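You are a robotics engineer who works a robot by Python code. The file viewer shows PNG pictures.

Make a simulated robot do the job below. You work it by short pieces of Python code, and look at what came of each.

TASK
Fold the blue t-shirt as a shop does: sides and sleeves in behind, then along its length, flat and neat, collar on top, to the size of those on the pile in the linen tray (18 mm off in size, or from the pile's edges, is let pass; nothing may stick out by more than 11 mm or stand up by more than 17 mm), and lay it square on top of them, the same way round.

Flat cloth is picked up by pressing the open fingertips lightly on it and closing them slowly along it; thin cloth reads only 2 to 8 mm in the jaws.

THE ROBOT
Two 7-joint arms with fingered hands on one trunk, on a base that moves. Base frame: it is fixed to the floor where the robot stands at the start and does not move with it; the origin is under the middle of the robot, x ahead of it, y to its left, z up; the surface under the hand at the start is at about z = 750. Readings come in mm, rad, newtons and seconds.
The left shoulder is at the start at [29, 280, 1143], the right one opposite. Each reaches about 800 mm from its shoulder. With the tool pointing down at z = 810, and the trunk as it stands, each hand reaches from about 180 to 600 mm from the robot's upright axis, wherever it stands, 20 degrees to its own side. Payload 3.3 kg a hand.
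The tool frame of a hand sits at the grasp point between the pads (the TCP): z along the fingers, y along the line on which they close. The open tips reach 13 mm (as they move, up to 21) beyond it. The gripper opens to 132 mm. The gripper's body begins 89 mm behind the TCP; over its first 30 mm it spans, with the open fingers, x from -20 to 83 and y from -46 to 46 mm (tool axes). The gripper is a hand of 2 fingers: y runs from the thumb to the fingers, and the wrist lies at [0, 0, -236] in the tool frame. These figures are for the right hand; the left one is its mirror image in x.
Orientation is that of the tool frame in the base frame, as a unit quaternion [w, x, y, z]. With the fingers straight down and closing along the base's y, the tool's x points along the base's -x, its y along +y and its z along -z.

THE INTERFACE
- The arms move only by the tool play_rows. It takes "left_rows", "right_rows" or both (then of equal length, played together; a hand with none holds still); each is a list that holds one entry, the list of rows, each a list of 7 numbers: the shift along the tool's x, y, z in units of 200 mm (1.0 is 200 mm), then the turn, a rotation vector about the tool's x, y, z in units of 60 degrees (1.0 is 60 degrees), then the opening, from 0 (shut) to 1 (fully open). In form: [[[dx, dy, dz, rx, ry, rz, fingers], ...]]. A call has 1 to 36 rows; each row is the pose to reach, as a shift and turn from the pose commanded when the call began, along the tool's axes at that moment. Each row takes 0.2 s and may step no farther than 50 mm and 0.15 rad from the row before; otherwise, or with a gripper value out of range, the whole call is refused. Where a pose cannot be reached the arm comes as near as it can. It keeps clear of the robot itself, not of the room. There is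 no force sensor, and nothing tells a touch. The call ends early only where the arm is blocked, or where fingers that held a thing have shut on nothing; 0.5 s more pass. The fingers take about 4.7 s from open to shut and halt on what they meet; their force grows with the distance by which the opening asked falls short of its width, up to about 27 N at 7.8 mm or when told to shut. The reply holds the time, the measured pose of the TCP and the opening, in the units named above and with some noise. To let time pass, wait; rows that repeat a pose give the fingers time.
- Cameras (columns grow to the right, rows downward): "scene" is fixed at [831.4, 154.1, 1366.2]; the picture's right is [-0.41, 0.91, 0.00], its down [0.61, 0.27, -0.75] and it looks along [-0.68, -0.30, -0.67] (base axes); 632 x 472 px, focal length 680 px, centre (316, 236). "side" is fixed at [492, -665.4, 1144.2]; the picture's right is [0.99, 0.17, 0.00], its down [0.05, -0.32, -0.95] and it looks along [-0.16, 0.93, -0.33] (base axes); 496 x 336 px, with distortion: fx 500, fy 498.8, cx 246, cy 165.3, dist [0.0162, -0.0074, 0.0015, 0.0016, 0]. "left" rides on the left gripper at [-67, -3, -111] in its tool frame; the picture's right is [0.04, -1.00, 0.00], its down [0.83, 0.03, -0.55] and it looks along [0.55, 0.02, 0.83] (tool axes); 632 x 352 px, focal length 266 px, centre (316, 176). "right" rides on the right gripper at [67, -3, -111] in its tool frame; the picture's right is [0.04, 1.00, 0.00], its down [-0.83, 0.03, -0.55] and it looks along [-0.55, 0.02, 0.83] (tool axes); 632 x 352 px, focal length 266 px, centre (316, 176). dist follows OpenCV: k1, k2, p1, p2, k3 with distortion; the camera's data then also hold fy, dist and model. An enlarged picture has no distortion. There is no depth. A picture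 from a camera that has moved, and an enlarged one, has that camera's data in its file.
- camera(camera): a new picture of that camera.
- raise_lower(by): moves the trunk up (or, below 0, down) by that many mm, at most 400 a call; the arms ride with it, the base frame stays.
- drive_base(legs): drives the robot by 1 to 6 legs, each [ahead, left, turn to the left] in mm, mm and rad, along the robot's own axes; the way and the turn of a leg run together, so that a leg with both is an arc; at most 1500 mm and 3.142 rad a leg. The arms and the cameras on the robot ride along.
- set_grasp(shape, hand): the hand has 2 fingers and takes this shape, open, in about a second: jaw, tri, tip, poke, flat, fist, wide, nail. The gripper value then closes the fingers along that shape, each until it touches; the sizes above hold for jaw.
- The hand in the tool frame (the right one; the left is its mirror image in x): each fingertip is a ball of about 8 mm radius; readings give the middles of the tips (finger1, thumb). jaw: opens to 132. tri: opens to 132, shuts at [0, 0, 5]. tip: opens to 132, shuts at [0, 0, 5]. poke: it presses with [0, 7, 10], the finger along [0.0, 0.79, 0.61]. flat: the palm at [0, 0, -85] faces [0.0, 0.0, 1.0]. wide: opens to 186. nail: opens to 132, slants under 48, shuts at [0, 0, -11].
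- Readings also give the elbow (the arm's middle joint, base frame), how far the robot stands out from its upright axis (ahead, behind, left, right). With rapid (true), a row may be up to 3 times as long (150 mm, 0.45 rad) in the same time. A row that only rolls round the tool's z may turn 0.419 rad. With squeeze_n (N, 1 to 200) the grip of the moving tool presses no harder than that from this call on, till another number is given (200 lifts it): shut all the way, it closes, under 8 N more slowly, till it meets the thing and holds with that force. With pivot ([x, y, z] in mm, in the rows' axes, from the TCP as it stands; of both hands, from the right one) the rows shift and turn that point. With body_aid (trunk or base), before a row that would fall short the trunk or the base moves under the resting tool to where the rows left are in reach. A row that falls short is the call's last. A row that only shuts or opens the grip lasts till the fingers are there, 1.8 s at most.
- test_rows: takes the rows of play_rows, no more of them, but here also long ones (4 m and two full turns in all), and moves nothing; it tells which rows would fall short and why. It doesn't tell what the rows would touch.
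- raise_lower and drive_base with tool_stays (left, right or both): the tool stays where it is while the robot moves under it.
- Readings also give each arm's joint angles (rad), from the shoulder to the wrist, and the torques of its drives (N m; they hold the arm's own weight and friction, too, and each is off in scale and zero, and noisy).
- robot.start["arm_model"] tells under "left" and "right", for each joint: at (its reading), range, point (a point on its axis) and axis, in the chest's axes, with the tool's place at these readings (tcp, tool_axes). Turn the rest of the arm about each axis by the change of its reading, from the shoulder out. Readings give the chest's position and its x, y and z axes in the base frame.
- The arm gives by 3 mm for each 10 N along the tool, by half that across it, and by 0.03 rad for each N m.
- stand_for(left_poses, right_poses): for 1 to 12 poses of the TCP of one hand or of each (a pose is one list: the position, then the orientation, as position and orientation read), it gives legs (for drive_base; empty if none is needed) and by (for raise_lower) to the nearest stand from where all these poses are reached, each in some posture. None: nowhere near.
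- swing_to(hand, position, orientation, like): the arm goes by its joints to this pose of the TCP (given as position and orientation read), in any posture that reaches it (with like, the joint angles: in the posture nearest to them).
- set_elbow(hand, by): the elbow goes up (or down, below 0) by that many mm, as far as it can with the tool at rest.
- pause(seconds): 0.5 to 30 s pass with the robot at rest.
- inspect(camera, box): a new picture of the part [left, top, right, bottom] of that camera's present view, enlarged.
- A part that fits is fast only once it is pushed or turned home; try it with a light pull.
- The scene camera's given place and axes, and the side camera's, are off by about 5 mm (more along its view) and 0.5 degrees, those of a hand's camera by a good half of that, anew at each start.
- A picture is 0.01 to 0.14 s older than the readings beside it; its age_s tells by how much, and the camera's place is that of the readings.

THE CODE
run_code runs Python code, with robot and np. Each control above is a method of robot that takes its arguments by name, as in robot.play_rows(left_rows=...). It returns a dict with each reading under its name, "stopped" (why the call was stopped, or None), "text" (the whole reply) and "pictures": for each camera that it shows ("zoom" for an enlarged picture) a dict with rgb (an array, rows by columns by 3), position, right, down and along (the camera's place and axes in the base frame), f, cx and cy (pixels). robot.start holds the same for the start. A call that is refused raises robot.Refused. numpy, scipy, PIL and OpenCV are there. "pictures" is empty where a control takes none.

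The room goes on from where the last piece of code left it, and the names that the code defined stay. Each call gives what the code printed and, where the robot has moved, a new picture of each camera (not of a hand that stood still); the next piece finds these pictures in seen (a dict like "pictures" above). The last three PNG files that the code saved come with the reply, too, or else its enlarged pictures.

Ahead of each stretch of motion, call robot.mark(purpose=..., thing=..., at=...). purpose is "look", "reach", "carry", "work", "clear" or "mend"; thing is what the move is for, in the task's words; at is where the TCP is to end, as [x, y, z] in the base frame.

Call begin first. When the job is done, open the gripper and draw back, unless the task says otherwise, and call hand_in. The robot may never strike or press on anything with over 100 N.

Request:
begin()

```text
The code runs in /workdir/runs/start0.
time_s: 0.0
left_position: [401.5, 80.4, 985.9]
left_orientation: [-0.001, 0.0, 1.0, 0.001]
left_gripper_width: 131.9
left_shape: jaw
left_fingertips: [[-0.3, 74.1, 5.1], [0.0, -74.9, 4.9]]
left_joint angles: [2.278, -0.007, -1.998, 1.47, -1.215, 0.703, -1.684]
left_joint torques: [14.0, 3.0, 4.78, -2.92, -0.2, 0.06, -0.15]
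left_elbow: [265.0, 252.0, 1313.0]
right_position: [367.9, -180.8, 1078.1]
right_orientation: [0.0, 0.002, 1.0, -0.001]
right_gripper_width: 131.9
right_shape: jaw
right_fingertips: [[0.3, 73.5, 4.9], [-0.1, -74.3, 4.7]]
right_joint angles: [2.62, 0.257, -2.124, 1.703, -1.223, 0.92, 1.335]
right_joint torques: [10.36, 1.26, 3.16, -2.67, -0.21, 0.0, -0.1]
right_elbow: [195.0, -331.0, 1378.0]
trunk travel left (down, up): [-424.0, 337.0]
robot x, y, heading: [-1.7, 1.0, -0.004]
stands out: [490.0, 280.0, 340.0, 400.0]
chest position: [13.2, -0.6, 1142.5]
chest axes: [[0.9989, 0.0, -0.046], [0.0, 1.0, 0.0005], [0.046, -0.0005, 0.9989]]
at 0 s; pictures: scene, right, left, side
```

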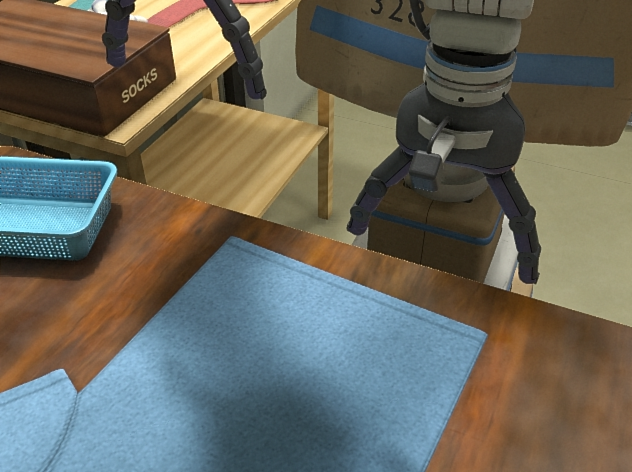

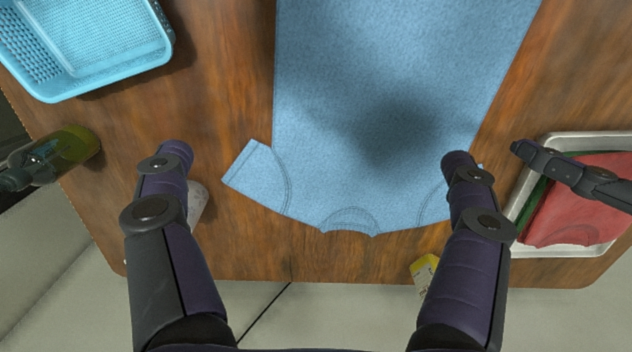

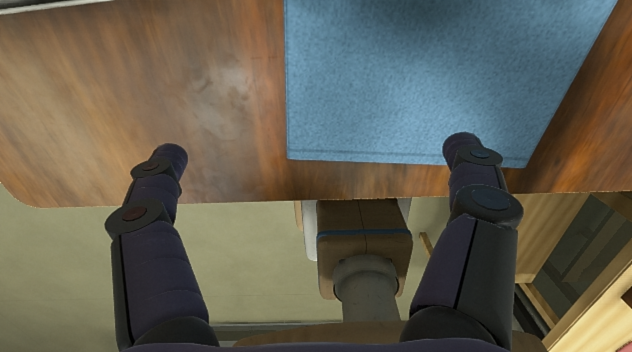

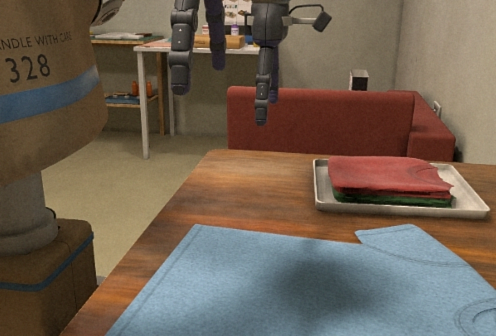

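```python
import json
s=robot.start
print(s.keys())
for k,v in s['pictures'].items():
    print(k,{a:(b if a!='rgb' else b.shape) for a,b in v.items()})
print(s['arm_model'])
print(s['text'])
from PIL import Image
for k,v in s['pictures'].items():
    Image.fromarray(v['rgb']).save(f'{k}0.png')
z=robot.inspect(camera='right',box=[460,100,632,290])
z=robot.inspect(camera='side',box=[296,120,496,260])
z=robot.inspect(camera='right',box=[200,110,500,290])
```

```text
dict_keys(['stopped', 'text', 'time_s', 'left_position', 'left_orientation', 'left_gripper_width', 'left_shape', 'left_fingertips', 'left_joint angles', 'left_joint torques', 'left_elbow', 'right_position', 'right_orientation', 'right_gripper_width', 'right_shape', 'right_fingertips', 'right_joint angles', 'right_joint torques', 'right_elbow', 'trunk travel left (down, up)', 'robot x, y, heading', 'stands out', 'chest position', 'chest axes', 'pictures', 'arm_model'])
scene {'position': array([ 831.4,  154.1, 1366.2]), 'right': array([-0.4085,  0.9128,  0.    ]), 'down': array([ 0.6088,  0.2724, -0.7451]), 'along': array([-0.6801, -0.3044, -0.667 ]), 'f': 680.5, 'cx': 316.0, 'cy': 236.0, 'age_s': 0.027, 'rgb': (472, 632, 3)}
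right {'position': array([ 302. , -183.1, 1188.8]), 'right': array([-3.640e-02,  9.993e-01,  6.000e-04]), 'down': array([0.8329, 0.0301, 0.5526]), 'along': array([ 0.5523,  0.0206, -0.8335]), 'f': 266.5, 'cx': 316.0, 'cy': 176.0, 'age_s': 0.028, 'rgb': (352, 632, 3)}
left {'position': array([ 469.6,   77.6, 1096.5]), 'right': array([-0.0419, -0.9992, -0.0027]), 'down': array([-0.8316,  0.0334,  0.5545]), 'along': array([-0.5539,  0.0256, -0.8323]), 'f': 266.5, 'cx': 316.0, 'cy': 176.0, 'age_s': 0.02, 'rgb': (352, 632, 3)}
side {'position': array([ 492. , -665.4, 1144.2]), 'right': array([0.9859, 0.1672, 0.    ]), 'down': array([ 0.0546, -0.322 , -0.9452]), 'along': array([-0.1581,  0.9319, -0.3266]), 'f': 500.0, 'cx': 246.0, 'cy': 165.3, 'fy': 498.8, 'dist': array([ 0.0162, -0.0074,  0.0015,  0.0016,  0.    ]), 'model': 'radial', 'age_s': 0.05, 'rgb': (336, 496, 3)}
{'left': {'at': [2.27818, -0.00698, -1.99927, 1.46904, -1.2144, 0.70267, -1.68354], 'range': [[-1.15192, 2.96706], [-0.40143, 2.56563], [-2.56563, 2.56563], [0.03491, 2.51327], [-1.46608, 1.46608], [-2.00713, 2.00713], [-3.00197, 3.00197]], 'point': [[15.6, 214.8, 0.7], [15.6, 280.8, 0.7], [81.8, 280.2, 57.7], [243.8, 253.1, 181.7], [332.0, 76.2, 151.4], [380.0, 81.4, 99.6], [382.6, 81.4, 44.7]], 'axis': [[0.0, -1.0, 0.0005], [-0.6527, 0.0004, 0.7576], [-0.7576, 0.0067, -0.6527], [0.5959, 0.415, -0.6875], [-0.7266, -0.0857, -0.6817], [-0.1124, 0.9936, -0.0051], [-0.0476, -0.0002, 0.9989]], 'slides': [False, False, False, False, False, False, False], 'tcp': [391.3, 81.4, -136.4], 'tool_axes': [[-0.9989, -0.0001, -0.0476], [-0.0001, 1.0, 0.0002], [0.0476, 0.0002, -0.9989]]}, 'right': {'at': [2.61939, 0.25604, -2.12372, 1.70327, -1.22382, 0.91909, 1.33535], 'range': [[-1.15192, 2.96706], [-0.40143, 2.56563], [-2.56563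, 2.56563], [0.03491, 2.51327], [-1.46608, 1.46608], [-2.00713, 2.00713], [-3.00197, 3.00197]], 'point': [[15.6, -213.6, 0.9], [15.6, -279.6, 1.0], [57.5, -301.7, 74.4], [171.2, -329.9, 243.6], [284.7, -165.7, 230.5], [341.4, -179.1, 190.3], [344.1, -179.2, 135.4]], 'axis': [[0.0, -1.0, 0.0005], [0.8686, -0.0003, -0.4955], [0.4794, -0.2528, 0.8404], [-0.6732, 0.5084, 0.5369], [0.5495, -0.1419, 0.8233], [0.2363, 0.9716, 0.0097], [0.0492, -0.002, -0.9988]], 'slides': [False, False, False, False, False, False, False], 'tcp': [353.0, -179.6, -45.7], 'tool_axes': [[-0.9988, 0.0033, -0.0492], [0.0034, 1.0, -0.0018], [0.0492, -0.002, -0.9988]]}}
time_s: 0.0
left_position: [401.5, 80.4, 985.9]
left_orientation: [-0.001, 0.0, 1.0, 0.001]
left_gripper_width: 131.9
left_shape: jaw
left_fingertips: [[-0.3, 74.1, 5.1], [0.0, -74.9, 4.9]]
left_joint angles: [2.278, -0.007, -1.998, 1.47, -1.215, 0.703, -1.684]
left_joint torques: [14.0, 3.0, 4.78, -2.92, -0.2, 0.06, -0.15]
left_elbow: [265.0, 252.0, 1313.0]
right_position: [367.9, -180.8, 1078.1]
right_orientation: [0.0, 0.002, 1.0, -0.001]
right_gripper_width: 131.9
right_shape: jaw
right_fingertips: [[0.3, 73.5, 4.9], [-0.1, -74.3, 4.7]]
right_joint angles: [2.62, 0.257, -2.124, 1.703, -1.223, 0.92, 1.335]
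right_joint torques: [10.36, 1.26, 3.16, -2.67, -0.21, 0.0, -0.1]
right_elbow: [195.0, -331.0, 1378.0]
trunk travel left (down, up): [-424.0, 337.0]
robot x, y, heading: [-1.7, 1.0, -0.004]
stands out: [490.0, 280.0, 340.0, 400.0]
chest position: [13.2, -0.6, 1142.5]
chest axes: [[0.9989, 0.0, -0.046], [0.0, 1.0, 0.0005], [0.046, -0.0005, 0.9989]]
at 0 s; pictures: right0.png, left0.png, side0.png
```

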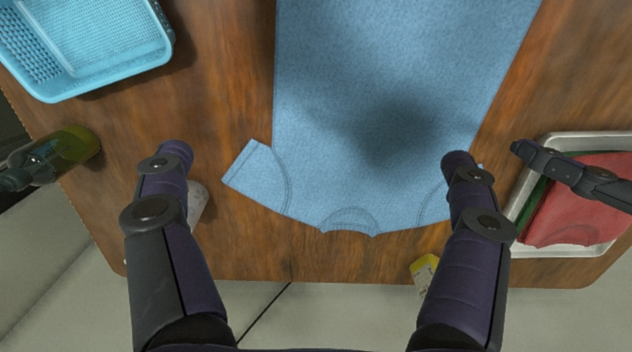

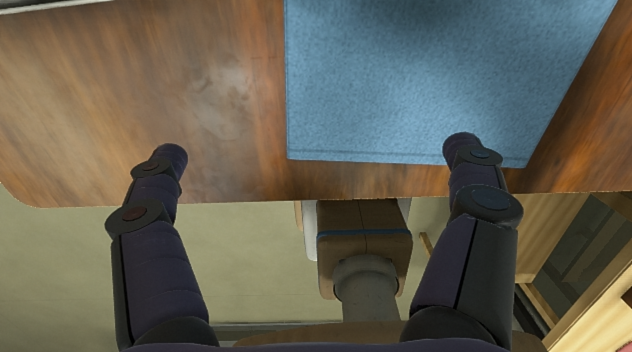

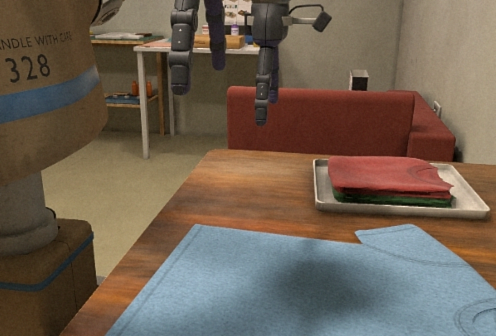

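```python
Z={}
Z['r_pile']=robot.inspect(camera='right',box=[480,110,632,270])['pictures']['zoom']
Z['s_pile']=robot.inspect(camera='side',box=[296,130,496,250])['pictures']['zoom']
Z['r_top']=robot.inspect(camera='right',box=[200,110,500,290])['pictures']['zoom']
for k,v in Z.items():
    print(k,{a:(b if a!='rgb' else b.shape) for a,b in v.items()})
```

```text
r_pile {'position': array([ 302. , -183.1, 1188.8]), 'right': array([-3.640e-02,  9.993e-01,  6.000e-04]), 'down': array([0.8329, 0.0301, 0.5526]), 'along': array([ 0.5523,  0.0206, -0.8335]), 'f': 586.3, 'cx': -63.2, 'cy': 145.2, 'age_s': 0.028, 'rgb': (352, 632, 3)}
s_pile {'position': array([ 492. , -665.4, 1144.2]), 'right': array([0.9859, 0.1672, 0.    ]), 'down': array([ 0.0546, -0.322 , -0.9452]), 'along': array([-0.1581,  0.9319, -0.3266]), 'f': 1248.3, 'cx': -124.7, 'cy': 103.6, 'age_s': 0.05, 'rgb': (331, 496, 3)}
r_top {'position': array([ 302. , -183.1, 1188.8]), 'right': array([-3.640e-02,  9.993e-01,  6.000e-04]), 'down': array([0.8329, 0.0301, 0.5526]), 'along': array([ 0.5523,  0.0206, -0.8335]), 'f': 521.1, 'cx': 249.5, 'cy': 129.1, 'age_s': 0.028, 'rgb': (352, 632, 3)}
at 0 s; pictures: 005_zoom.png, 006_zoom.png, 007_zoom.png
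```

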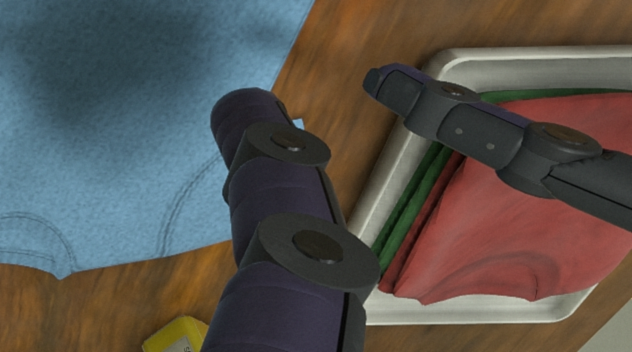

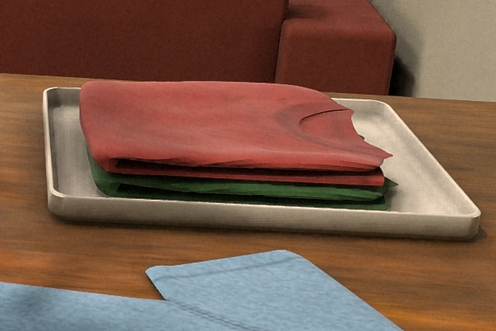

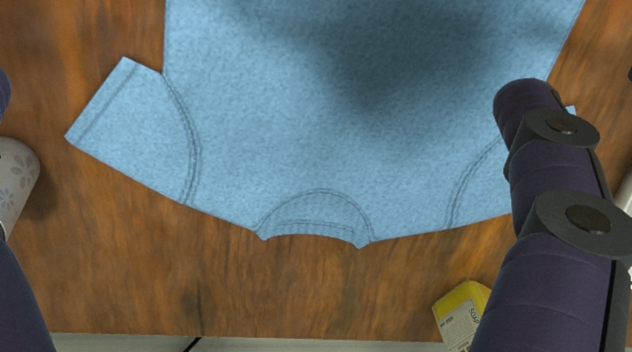

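```python
import cv2
def proj(c,P):
    P=np.asarray(P,float); d=P-c['position']
    x=d@c['right']; y=d@c['down']; z=d@c['along']
    z=np.where(z<1e-3,1e-3,z)
    x=x/z;y=y/z
    if 'dist' in c:
        k1,k2,p1,p2,k3=c['dist']; r2=x*x+y*y; k=1+k1*r2+k2*r2*r2+k3*r2**3
        x,y=x*k+2*p1*x*y+p2*(r2+2*x*x), y*k+p1*(r2+2*y*y)+2*p2*x*y
    return np.stack([c['cx']+c['f']*x,c['cy']+c.get('fy',c['f'])*y],-1)
def ray(c,u,v):
    x=(u-c['cx'])/c['f'];y=(v-c['cy'])/c.get('fy',c['f'])
    if 'dist' in c:
        p=cv2.undistortPoints(np.array([[[x,y]]],float),np.eye(3),np.array(c['dist']))[0,0];x,y=p
    d=c['along']+x*c['right']+y*c['down'];return d/np.linalg.norm(d)
def hit(c,u,v,z=750):
    d=ray(c,u,v);return c['position']+d*(z-c['position'][2])/d[2]
def tri(obs):
    A=np.zeros((3,3));b=np.zeros(3)
    for c,u,v in obs:
        d=ray(c,u,v);M=np.eye(3)-np.outer(d,d);A+=M;b+=M@c['position']
    P=np.linalg.solve(A,b)
    return P,[np.round(np.linalg.norm(np.cross(P-c['position'],ray(c,u,v))),1) for c,u,v in obs]
def ortho(c,xr=(150,950),yr=(-550,750),z=750,s=1.0,grid=50):
    xs=np.arange(xr[1],xr[0],-1/s);ys=np.arange(yr[1],yr[0],-1/s)
    X,Y=np.meshgrid(xs,ys,indexing='ij');P=np.stack([X,Y,np.full_like(X,z)],-1)
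    uv=proj(c,P).astype(np.float32)
    im=cv2.remap(np.ascontiguousarray(c['rgb']),uv[...,0]-0.5,uv[...,1]-0.5,cv2.INTER_CUBIC)
    if grid:
        ov=im.copy()
        for x in range(int(np.ceil(xr[0]/grid))*grid,int(xr[1])+1,grid):
            r=int((xr[1]-x)*s);cv2.line(ov,(0,r),(im.shape[1],r),(255,255,0),1)
        for y in range(int(np.ceil(yr[0]/grid))*grid,int(yr[1])+1,grid):
            r=int((yr[1]-y)*s);cv2.line(ov,(r,0),(r,im.shape[0]),(255,255,0),1)
        im=cv2.addWeighted(im,0.75,ov,0.25,0)
        for x in range(int(np.ceil(xr[0]/grid))*grid,int(xr[1])+1,grid):
            r=int((xr[1]-x)*s);cv2.putText(im,str(x),(2,r-2),0,0.4,(255,255,255),1)
        for y in range(int(np.ceil(yr[0]/grid))*grid,int(yr[1])+1,grid):
            r=int((yr[1]-y)*s);cv2.putText(im,str(y),(r+2,12),0,0.4,(255,255,255),1)
    return im
def save(n,im): Image.fromarray(im).save(n)
P0=s['pictures']
save('o_r.png',ortho(P0['right']))
save('o_s.png',ortho(P0['side']))
save('o_c.png',ortho(P0['scene']))
```

```text
at 0 s; pictures: o_r.png, o_s.png, o_c.png
```

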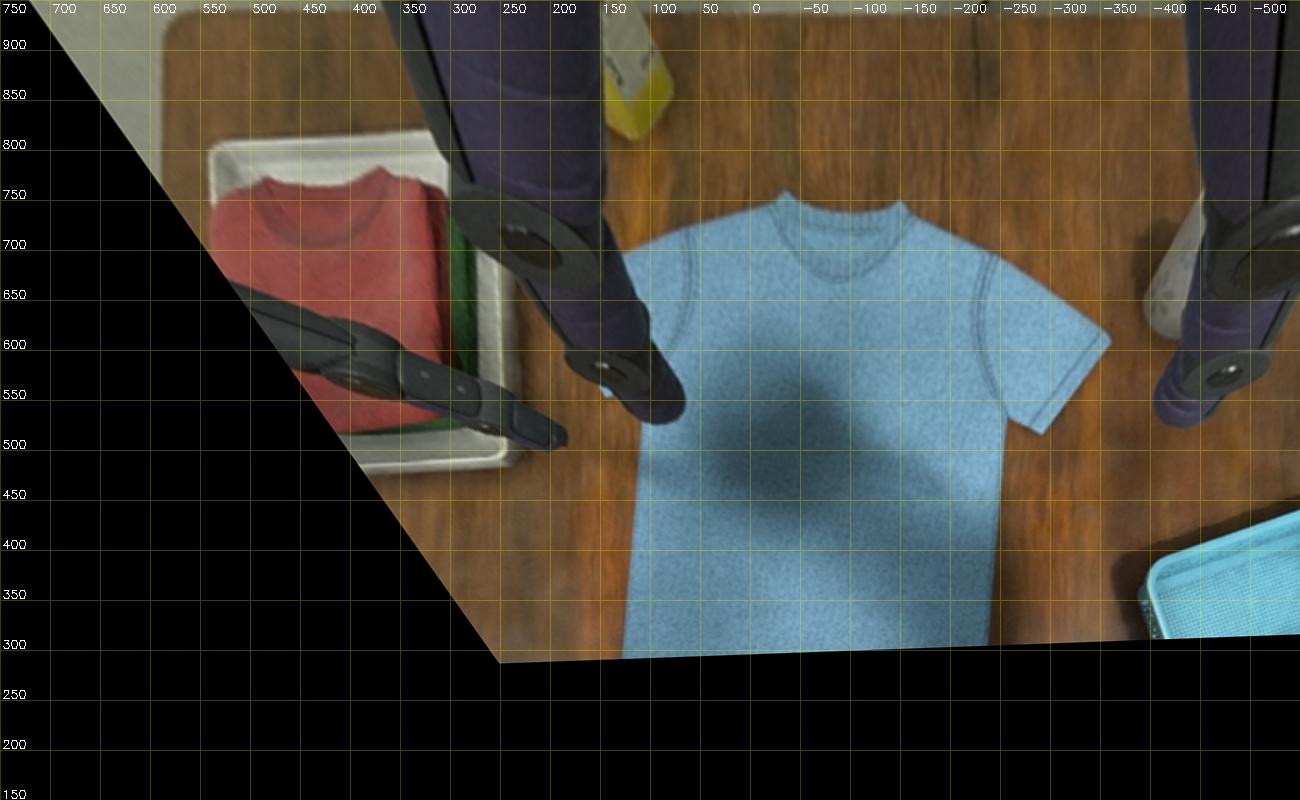

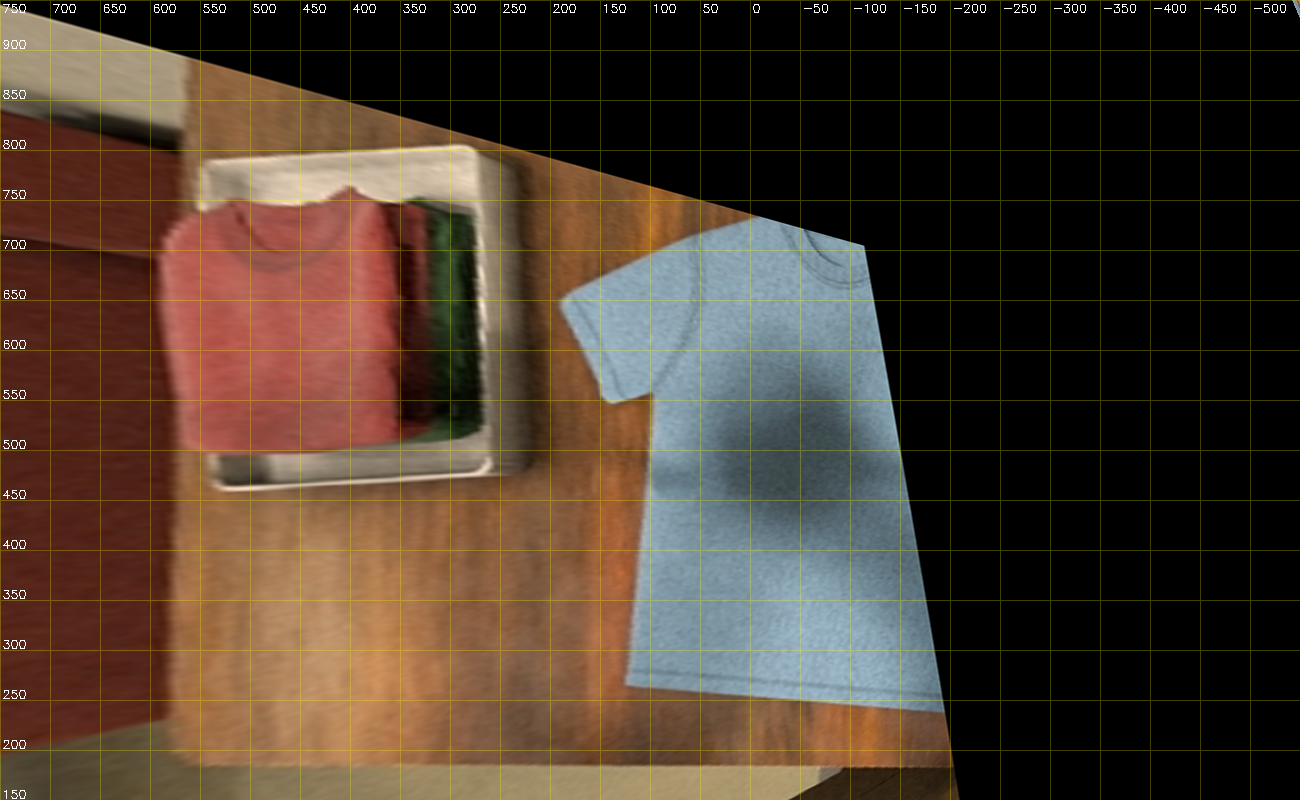

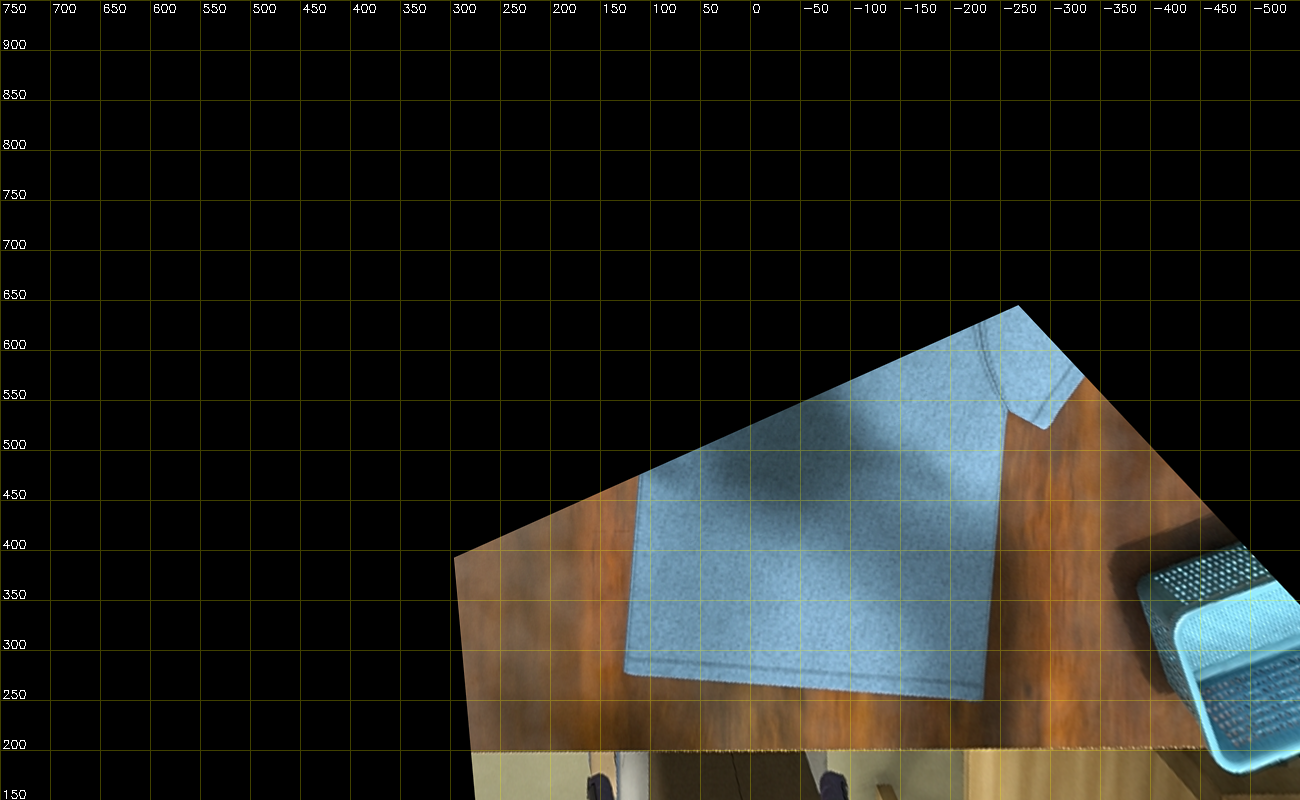

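```python
Z['r_col']=robot.inspect(camera='right',box=[298,190,403,250])['pictures']['zoom']
Z['s_col']=robot.inspect(camera='side',box=[400,260,496,336])['pictures']['zoom']
Z['r_pcol']=robot.inspect(camera='right',box=[515,200,620,260])['pictures']['zoom']
```

```text
at 0 s; pictures: 008_zoom.png, 009_zoom.png, 010_zoom.png
```

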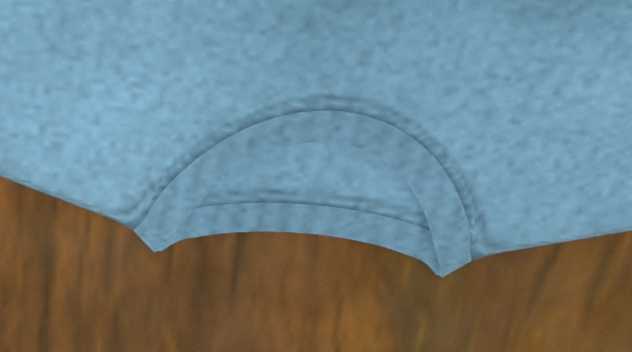

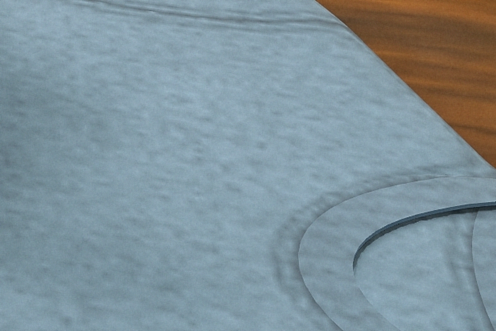

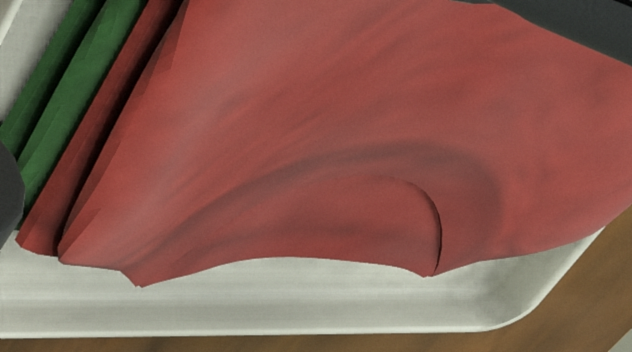

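```python
Z['s_p1']=robot.inspect(camera='side',box=[310,150,400,215])['pictures']['zoom']
Z['s_p2']=robot.inspect(camera='side',box=[395,150,485,215])['pictures']['zoom']
Z['c_h']=robot.inspect(camera='scene',box=[410,290,515,370])['pictures']['zoom']
```

```text
at 0 s; pictures: 011_zoom.png, 012_zoom.png, 013_zoom.png
```

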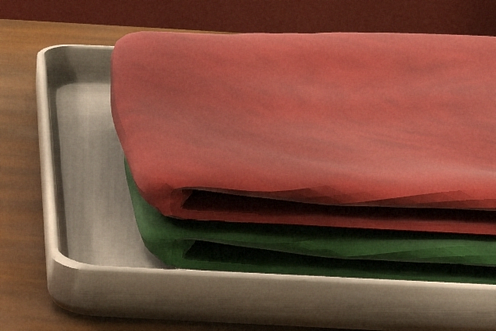

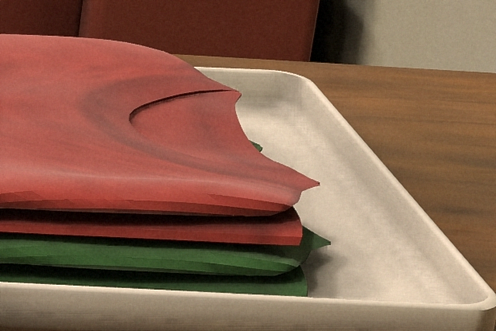

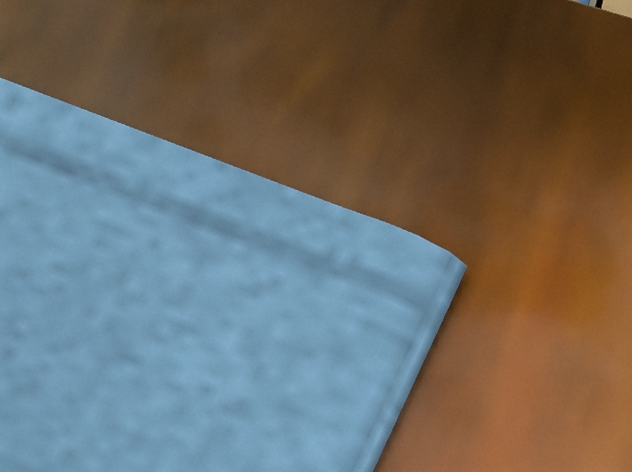

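```python
def mask_blue(rgb):
    r,g,b=[rgb[...,i].astype(int) for i in range(3)]
    return ((b-r>18)&(g-r>10)&(b>55)).astype(np.uint8)
def outline(c,z=753,xr=(150,950),yr=(-550,750),eps=4):
    im=ortho(c,xr,yr,z,1,0)
    m=mask_blue(im); m=cv2.morphologyEx(m,cv2.MORPH_OPEN,np.ones((3,3)))
    cs,_=cv2.findContours(m,cv2.RETR_EXTERNAL,cv2.CHAIN_APPROX_NONE)
    cc=max(cs,key=cv2.contourArea)
    ap=cv2.approxPolyDP(cc,eps,True)[:,0]
    return [(xr[1]-p[1],yr[1]-p[0]) for p in ap.tolist()]
for k in P0: print(k,outline(P0[k]))
# pile collar tips
def unz(c,u,v): return (c,u,v)
print('collar tip near side',tri([(Z['r_pcol'],139,287),(Z['s_p2'],320,184)]))
print('collar tip far side',tri([(Z['r_pcol'],432,276),(Z['s_p2'],241,93)]))
print('shoulder corner',tri([(Z['r_pcol'],60,262),(Z['s_p2'],298,203)]))
print('hem corner',tri([(Z['r_pcol'],17,243),(Z['s_p2'],302,243)]))
print('tray corner near right',tri([(Z['r_pile'],447,50),(Z['s_p1'],55,262)]))
print('chest tape', tri([(P0['scene'],310,30),(P0['side'],0,105)]))
print('base box', tri([(P0['scene'],495,240),(P0['side'],93,235)]))
save('o_l.png',ortho(P0['left'],xr=(-100,700)))
```

```text
scene [(578, -330), (645, -263), (478, 110), (283, 126), (254, -227), (539, -254), (524, -294)]
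right [(691, 126), (669, 121), (634, 100), (609, 99), (551, 64), (531, 71), (523, 106), (292, 125), (305, -235), (528, -255), (531, -261), (516, -291), (603, -357), (612, -356), (680, -263), (726, -170), (744, -151), (732, -101), (737, -68), (753, -34), (741, -19), (717, 70)]
left [(469, 113), (274, 127), (254, -108), (289, -97), (302, -106), (305, -125), (269, -182), (248, -192), (246, -227), (454, -244)]
side [(649, 176), (639, 178), (552, 137), (549, 129), (559, 97), (554, 87), (271, 114), (243, -197), (702, -118), (731, -15), (702, 71)]
collar tip near side (array([748.54790592, 329.85211241, 778.45510396]), [np.float64(3.3), np.float64(3.3)])
collar tip far side (array([738.24382189, 437.83727389, 778.6587688 ]), [np.float64(3.4), np.float64(3.4)])
shoulder corner (array([729.93668205, 286.08348487, 785.52602023]), [np.float64(2.3), np.float64(2.3)])
hem corner (array([731.98288799, 278.19401996, 773.26969986]), [np.float64(3.3), np.float64(3.3)])
tray corner near right (array([477.7875151 , 220.24740039, 768.66975203]), [np.float64(0.3), np.float64(0.3)])
chest tape (array([ 131.50271079, -166.09747775, 1017.18584016]), [np.float64(8.9), np.float64(8.9)])
base box (array([ 82.08011015,  94.34436562, 726.42705643]), [np.float64(1.5), np.float64(1.5)])
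at 0 s; pictures: o_l.png
```

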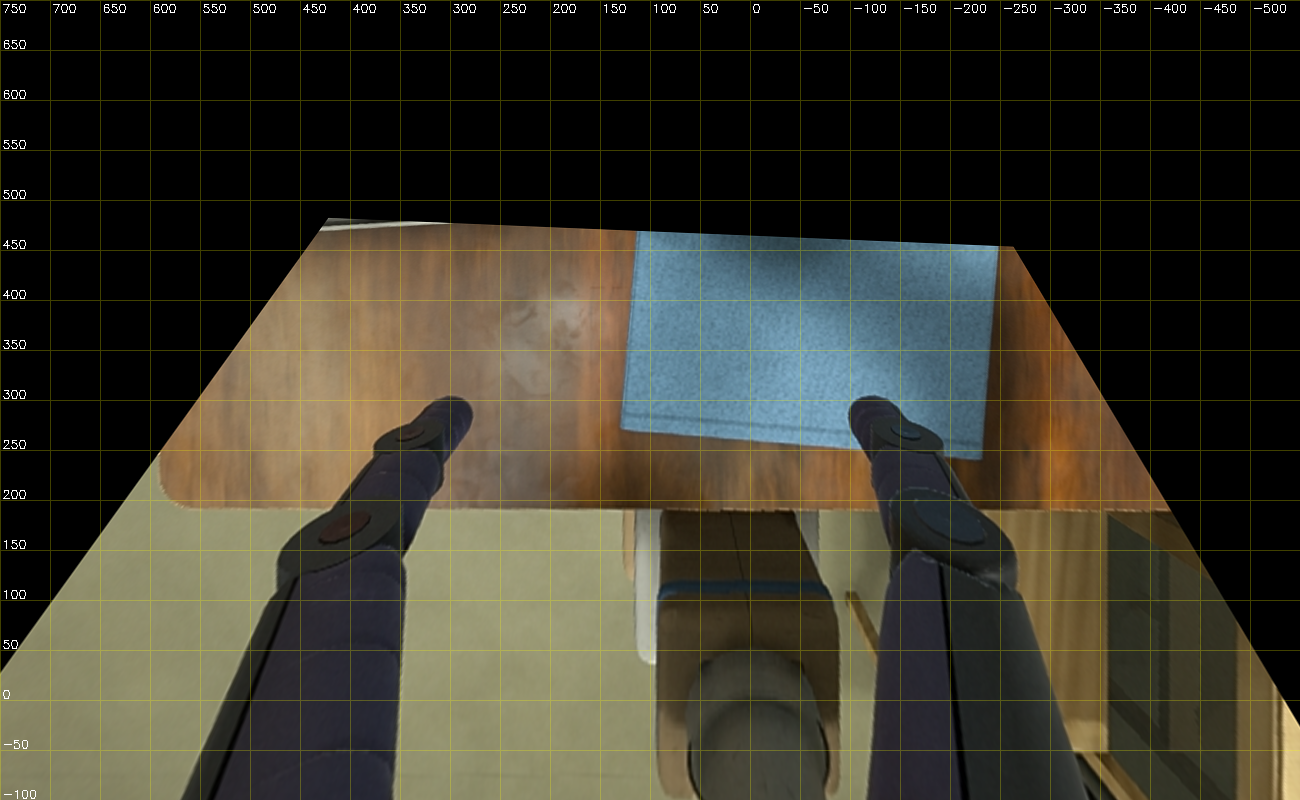

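```python
from scipy.spatial.transform import Rotation as Rot, Slerp
from scipy.optimize import least_squares
AM=s['arm_model']
def fk(h,q,allp=False):
    m=AM[h];R=np.eye(3);t=np.zeros(3);pts=[]
    for i in range(7):
        a=np.array(m['axis'][i]);p=np.array(m['point'][i])
        pts.append(R@p+t)
        Ri=Rot.from_rotvec(a/np.linalg.norm(a)*(q[i]-m['at'][i])).as_matrix()
        t=R@(p-Ri@p)+t;R=R@Ri
    T=R@np.array(m['tcp'])+t;RR=R@np.array(m['tool_axes']).T
    return (T,RR,pts) if allp else (T,RR)
CH0=np.array(s['chest position']);CA0=np.array(s['chest axes']).T
T,RR=fk('left',s['left_joint angles']);print(CA0@T+CH0,np.round(CA0@RR,3))
def chest(b):  # b=(x,y,th,dz)
    Rz=Rot.from_euler('z',b[2]).as_matrix()
    return Rz@np.array([15,-1.6,0])+np.array([b[0],b[1],1142.5+b[3]]),Rz@CA0
def ik(h,p,R,b,q0=None,marg=0.05):
    c,A=chest(b);pl=A.T@(np.array(p)-c);Rl=A.T@R
    m=AM[h];lo=np.array(m['range'])[:,0]+marg;hi=np.array(m['range'])[:,1]-marg
    q0=np.clip(np.array(m['at'] if q0 is None else q0),lo+1e-3,hi-1e-3)
    def f(q):
        T,RR=fk(h,q)
        return np.r_[T-pl,200*Rot.from_matrix(Rl.T@RR).as_rotvec(),0.5*(q-q0)]
    r=least_squares(f,q0,bounds=(lo,hi),max_nfev=60)
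    return r.x,np.linalg.norm(r.fun[:6])
for h in ['left']:
    for q4 in [0.035,0.2,0.4,0.6,1.0,1.47,2.5]:
        q=list(AM[h]['at']);q[3]=q4
        T,RR,pts=fk(h,q,True);print(q4,np.linalg.norm(pts[5]-pts[1]))
def toolR(yaw=0,pitch=0,roll=0):
    # yaw: turn of the closing line about base z (0: closing along y); pitch: lean about the closing line (+: fingers point to the yawed +x); roll: lean about the yawed x
    R0=np.diag([-1.,1,-1])
    return (Rot.from_euler('z',yaw,degrees=True)*Rot.from_euler('x',roll,degrees=True)*Rot.from_euler('y',-pitch,degrees=True)).as_matrix()@R0
print(np.round(toolR(0,30),2))
def quat(R):
    q=Rot.from_matrix(R).as_quat();return [float(q[3]),float(q[0]),float(q[1]),float(q[2])]
def mat(q): return Rot.from_quat([q[1],q[2],q[3],q[0]]).as_matrix()
for x in [600,650,700,750]:
    for pit in [0,30,45]:
        r=robot.stand_for(left_poses=[[x,150,765]+quat(toolR(0,pit))],right_poses=[[x,-150,765]+quat(toolR(0,pit))])
        print(x,pit,r['text'])
```

```text
[397.26530891  80.64696903 988.27244917] [[-1.     0.001  0.001]
 [ 0.001  1.     0.001]
 [-0.001  0.001 -1.   ]]
0.035 519.0261276385586
0.2 521.2243302317253
0.4 519.294428820301
0.6 512.3518669249534
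1.0 483.79090033638863
1.47 426.859976256927
2.5 234.92730046783902
[[-0.87  0.    0.5 ]
 [ 0.    1.    0.  ]
 [-0.5   0.   -0.87]]
600 0 legs: None
by: None
600 30 legs: []
by: -200.0
600 45 legs: []
by: -100.0
650 0 legs: None
by: None
650 30 legs: []
by: -300.0
650 45 legs: []
by: -200.0
700 0 legs: None
by: None
700 30 legs: None
by: None
700 45 legs: []
by: -300.0
750 0 legs: None
by: None
750 30 legs: None
by: None
750 45 legs: []
by: -300.0
at 0 s; pictures: scene, side
```

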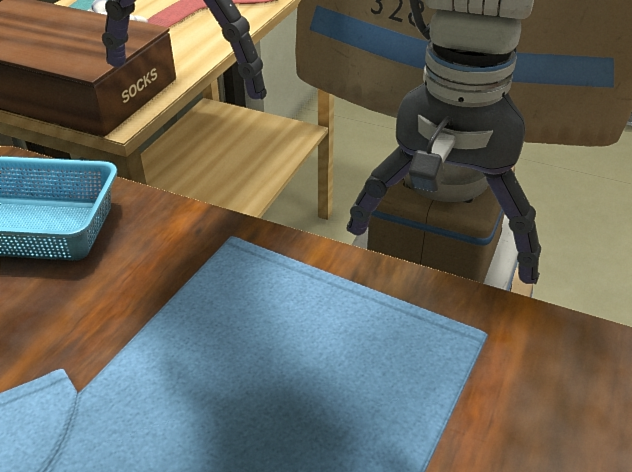

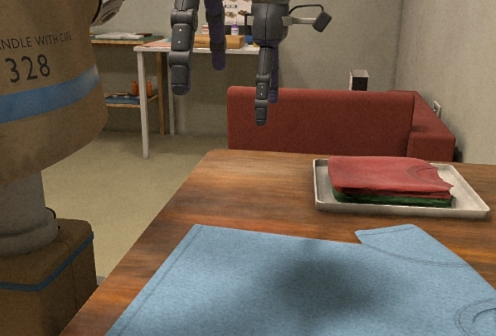

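```python
import time
def sf(L=None,Rr=None):
    kw={}
    if L: kw['left_poses']=[list(map(float,p))+quat(R) for p,R in L]
    if Rr: kw['right_poses']=[list(map(float,p))+quat(R) for p,R in Rr]
    r=robot.stand_for(**kw);return r['legs'],r['by']
t=time.time()
for y in [0,150,280]:
  for pit in [0,20,45,70]:
    out=[]
    for x in [450,500,550,600,650,700,750,800,850]:
        l,b=sf([([x,y,765],toolR(0,pit))])
        out.append((x,l,b))
    print(y,pit,out)
print(time.time()-t)
```

```text
0 0 [(450, [[0.0, 0.0, -0.262]], -100.0), (500, [[0.0, 0.0, -0.524]], 0.0), (550, [[0.0, 0.0, -0.524]], -100.0), (600, [[0.0, -75.0, 0.0], [0.0, 0.0, -0.524]], -100.0), (650, [[0.0, 0.0, -1.047]], 0.0), (700, [[0.0, 0.0, -1.047]], -100.0), (750, [[0.0, 0.0, -1.571]], -100.0), (800, [[0.0, 0.0, -1.571]], -100.0), (850, None, None)]
0 20 [(450, [[0.0, -75.0, 0.0]], 0.0), (500, [[0.0, 0.0, -0.262]], 0.0), (550, [[0.0, 0.0, -0.262]], -100.0), (600, [[0.0, 0.0, -0.524]], 0.0), (650, [[0.0, 0.0, -0.524]], -100.0), (700, [[0.0, 0.0, -1.047]], 0.0), (750, [[0.0, 0.0, -1.047]], -100.0), (800, [[0.0, -75.0, 0.0], [0.0, 0.0, -1.047]], -100.0), (850, [[0.0, 0.0, -1.571]], -100.0)]
0 45 [(450, [], -100.0), (500, [], -100.0), (550, [], -200.0), (600, [[0.0, 0.0, -0.262]], -100.0), (650, [[0.0, 0.0, -0.262]], -200.0), (700, [[0.0, 0.0, -0.524]], -100.0), (750, [[0.0, -75.0, 0.0], [0.0, 0.0, -0.524]], -100.0), (800, [[0.0, 0.0, -1.047]], 0.0), (850, [[0.0, 0.0, -1.047]], -100.0)]
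0 70 [(450, [[0.0, -75.0, 0.0]], 0.0), (500, [[0.0, -75.0, 0.0]], 0.0), (550, [], -200.0), (600, [[0.0, -75.0, 0.0]], -100.0), (650, [[0.0, -75.0, 0.0]], -200.0), (700, [[0.0, 0.0, -0.262]], -200.0), (750, [[0.0, -75.0, 0.0], [0.0, 0.0, -0.262]], -200.0), (800, [[0.0, 0.0, -1.047]], 0.0), (850, [[0.0, 0.0, -1.047]], -100.0)]
150 0 [(450, [], -100.0), (500, [[0.0, 0.0, -0.262]], 0.0), (550, [[0.0, 0.0, -0.262]], -200.0), (600, [[0.0, 0.0, -0.524]], -100.0), (650, [[0.0, 0.0, -1.047]], 0.0), (700, [[0.0, 0.0, -1.047]], -100.0), (750, [[0.0, 0.0, -1.047]], -100.0), (800, [[0.0, 150.0, 0.0], [0.0, 0.0, -1.571]], -100.0), (850, None, None)]
150 20 [(450, [], 0.0), (500, [], 0.0), (550, [], -100.0), (600, [[0.0, 0.0, -0.262]], -100.0), (650, [[0.0, 0.0, -0.524]], 0.0), (700, [[0.0, 0.0, -0.524]], -100.0), (750, [[0.0, 0.0, -1.047]], 0.0), (800, [[0.0, 0.0, -1.047]], -100.0), (850, [[0.0, 0.0, -1.047]], -100.0)]
150 45 [(450, [], 0.0), (500, [], 0.0), (550, [], 0.0), (600, [], -100.0), (650, [], -200.0), (700, [[0.0, 0.0, -0.262]], -100.0), (750, [[0.0, 0.0, -0.524]], -100.0), (800, [[0.0, 0.0, -1.047]], 0.0), (850, [[0.0, 0.0, -1.047]], -100.0)]
150 70 [(450, [], 0.0), (500, [], 0.0), (550, [], 0.0), (600, [], -100.0), (650, [], -100.0), (700, [], -200.0), (750, [[0.0, 0.0, -0.262]], -200.0), (800, [[0.0, 0.0, -0.524]], -100.0), (850, [[0.0, 0.0, -1.047]], -100.0)]
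280 0 [(450, [], 0.0), (500, [], -200.0), (550, [[0.0, 0.0, -0.262]], -100.0), (600, [[0.0, 0.0, -0.524]], -100.0), (650, [[0.0, 0.0, -1.047]], 0.0), (700, [[0.0, 75.0, 0.0], [0.0, 0.0, -1.047]], -100.0), (750, [[0.0, 150.0, 0.0], [0.0, 0.0, -1.047]], -100.0), (800, [[450.0, 675.0, 0.0], [0.0, 0.0, -1.571]], -100.0), (850, [[450.0, 675.0, 0.0], [0.0, 0.0, -1.571]], -100.0)]
280 20 [(450, [], 0.0), (500, [], 0.0), (550, [], -100.0), (600, [[0.0, 0.0, -0.262]], 0.0), (650, [[0.0, 0.0, -0.262]], -200.0), (700, [[0.0, 0.0, -0.524]], -100.0), (750, [[0.0, 0.0, -1.047]], -100.0), (800, [[0.0, 150.0, 0.0], [0.0, 0.0, -1.047]], -100.0), (850, [[0.0, 150.0, 0.0], [0.0, 0.0, -1.047]], -100.0)]
280 45 [(450, [], 0.0), (500, [], 0.0), (550, [], 0.0), (600, [], -100.0), (650, [], -200.0), (700, [[0.0, 0.0, -0.262]], -100.0), (750, [[0.0, 0.0, -0.524]], -100.0), (800, [[0.0, 0.0, -1.047]], -100.0), (850, [[0.0, 75.0, 0.0], [0.0, 0.0, -1.047]], -100.0)]
280 70 [(450, [], 0.0), (500, [], 0.0), (550, [], 0.0), (600, [], -100.0), (650, [], -100.0), (700, [], -200.0), (750, [], -300.0), (800, [[0.0, 0.0, -0.524]], -100.0), (850, [[0.0, 0.0, -1.047]], -100.0)]
22.43773865699768
at 0 s; pictures: scene, side
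```

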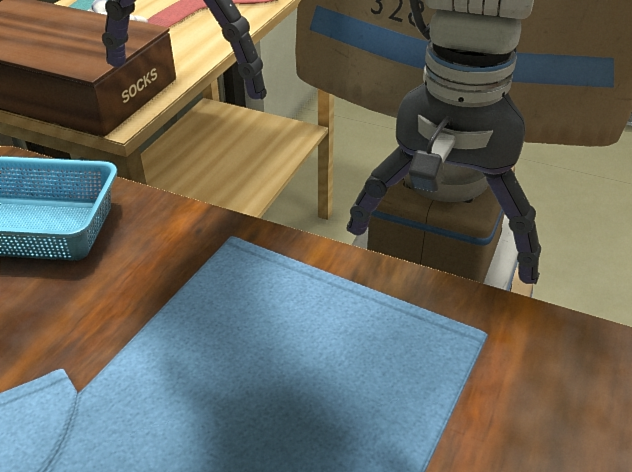

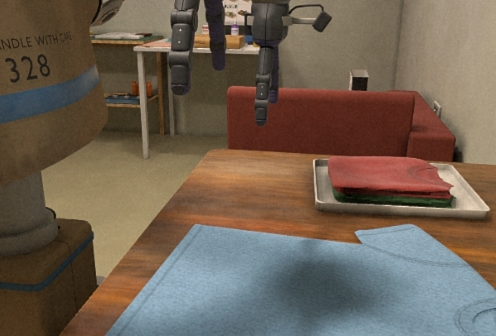

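```python
CMD={h:[np.array(s[h+'_position'],float),mat(s[h+'_orientation']),1.0] for h in ['left','right']}
def row(h,p,R,g,base=None):
    p0,R0,_=base or CMD[h]
    return [float(v) for v in np.r_[R0.T@(np.array(p,float)-p0)/200,Rot.from_matrix(R0.T@R).as_rotvec()/(np.pi/3),np.clip(g,0,1)]]
def test(**kw):
    a={h+'_rows':[[row(h,*w) for w in W]] for h,W in kw.items()}
    try:
        return robot.test_rows(**a)['text']
    except robot.Refused as e: return 'REF '+str(e)
for pit in [0,20,45,60]:
    W=[([x,150,765],toolR(0,pit),1) for x in [400,450,500,550,600,650,700,750]]
    print(pit,test(left=W))
    print([ (x,round(ik('left',[x,150,765],toolR(0,pit),(-1.7,1,0,0))[1],1)) for x in [400,450,500,550,600,650,700,750]])
```

```text
0 left hand would fall short: row 4, 5, 6, 7, 8 (row 4: joint 3 at its end (1 is at the shoulder); short by 21.0 mm and 0.0 rad; no clear posture reaches the last pose from here; it does with the base 200.0 mm ahead and 0.0 to the left and the trunk moved by -150.0; with body_aid the robot looks for a place from which the rows are in reach)
left fingertips at the last pose, as now bent (base frame): [[749.0, 224.0, 761.0], [749.0, 75.0, 762.0]]
[(400, np.float64(0.0)), (450, np.float64(0.0)), (500, np.float64(0.0)), (550, np.float64(14.1)), (600, np.float64(41.8)), (650, np.float64(70.7)), (700, np.float64(101.2)), (750, np.float64(133.5))]
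20 left hand would fall short: row 6, 7, 8 (row 6: joint 3 at its end (1 is at the shoulder); short by 31.0 mm and 0.0 rad; no clear posture reaches the last pose from here; it does with the base 200.0 mm ahead and 0.0 to the left; with body_aid the robot looks for a place from which the rows are in reach)
left fingertips at the last pose, as now bent (base frame): [[751.0, 224.0, 762.0], [751.0, 75.0, 762.0]]
[(400, np.float64(0.0)), (450, np.float64(0.0)), (500, np.float64(0.0)), (550, np.float64(0.0)), (600, np.float64(0.0)), (650, np.float64(21.1)), (700, np.float64(53.3)), (750, np.float64(87.8))]
45 left hand would fall short: row 8 (row 8: joint 3 at its end (1 is at the shoulder); short by 52.0 mm and 0.0 rad; the last pose is in reach with the trunk moved by -150.0 mm; with body_aid the robot looks for a place from which the rows are in reach)
left fingertips at the last pose, as now bent (base frame): [[752.0, 224.0, 763.0], [752.0, 75.0, 763.0]]
[(400, np.float64(0.0)), (450, np.float64(0.0)), (500, np.float64(0.0)), (550, np.float64(0.0)), (600, np.float64(0.0)), (650, np.float64(0.0)), (700, np.float64(4.1)), (750, np.float64(42.8))]
60 left hand would fall short: row 1, 2, 8 (row 1: the arm would meet the robot's body; short by 55.0 mm and 0.262 rad; the last pose is in reach with the trunk moved by -200.0 mm; with body_aid the robot looks for a place from which the rows are in reach)
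left fingertips at the last pose, as now bent (base frame): [[753.0, 224.0, 764.0], [753.0, 75.0, 764.0]]
[(400, np.float64(0.0)), (450, np.float64(0.0)), (500, np.float64(0.0)), (550, np.float64(0.0)), (600, np.float64(0.0)), (650, np.float64(0.0)), (700, np.float64(0.0)), (750, np.float64(28.9))]
at 0 s; pictures: scene, side
```

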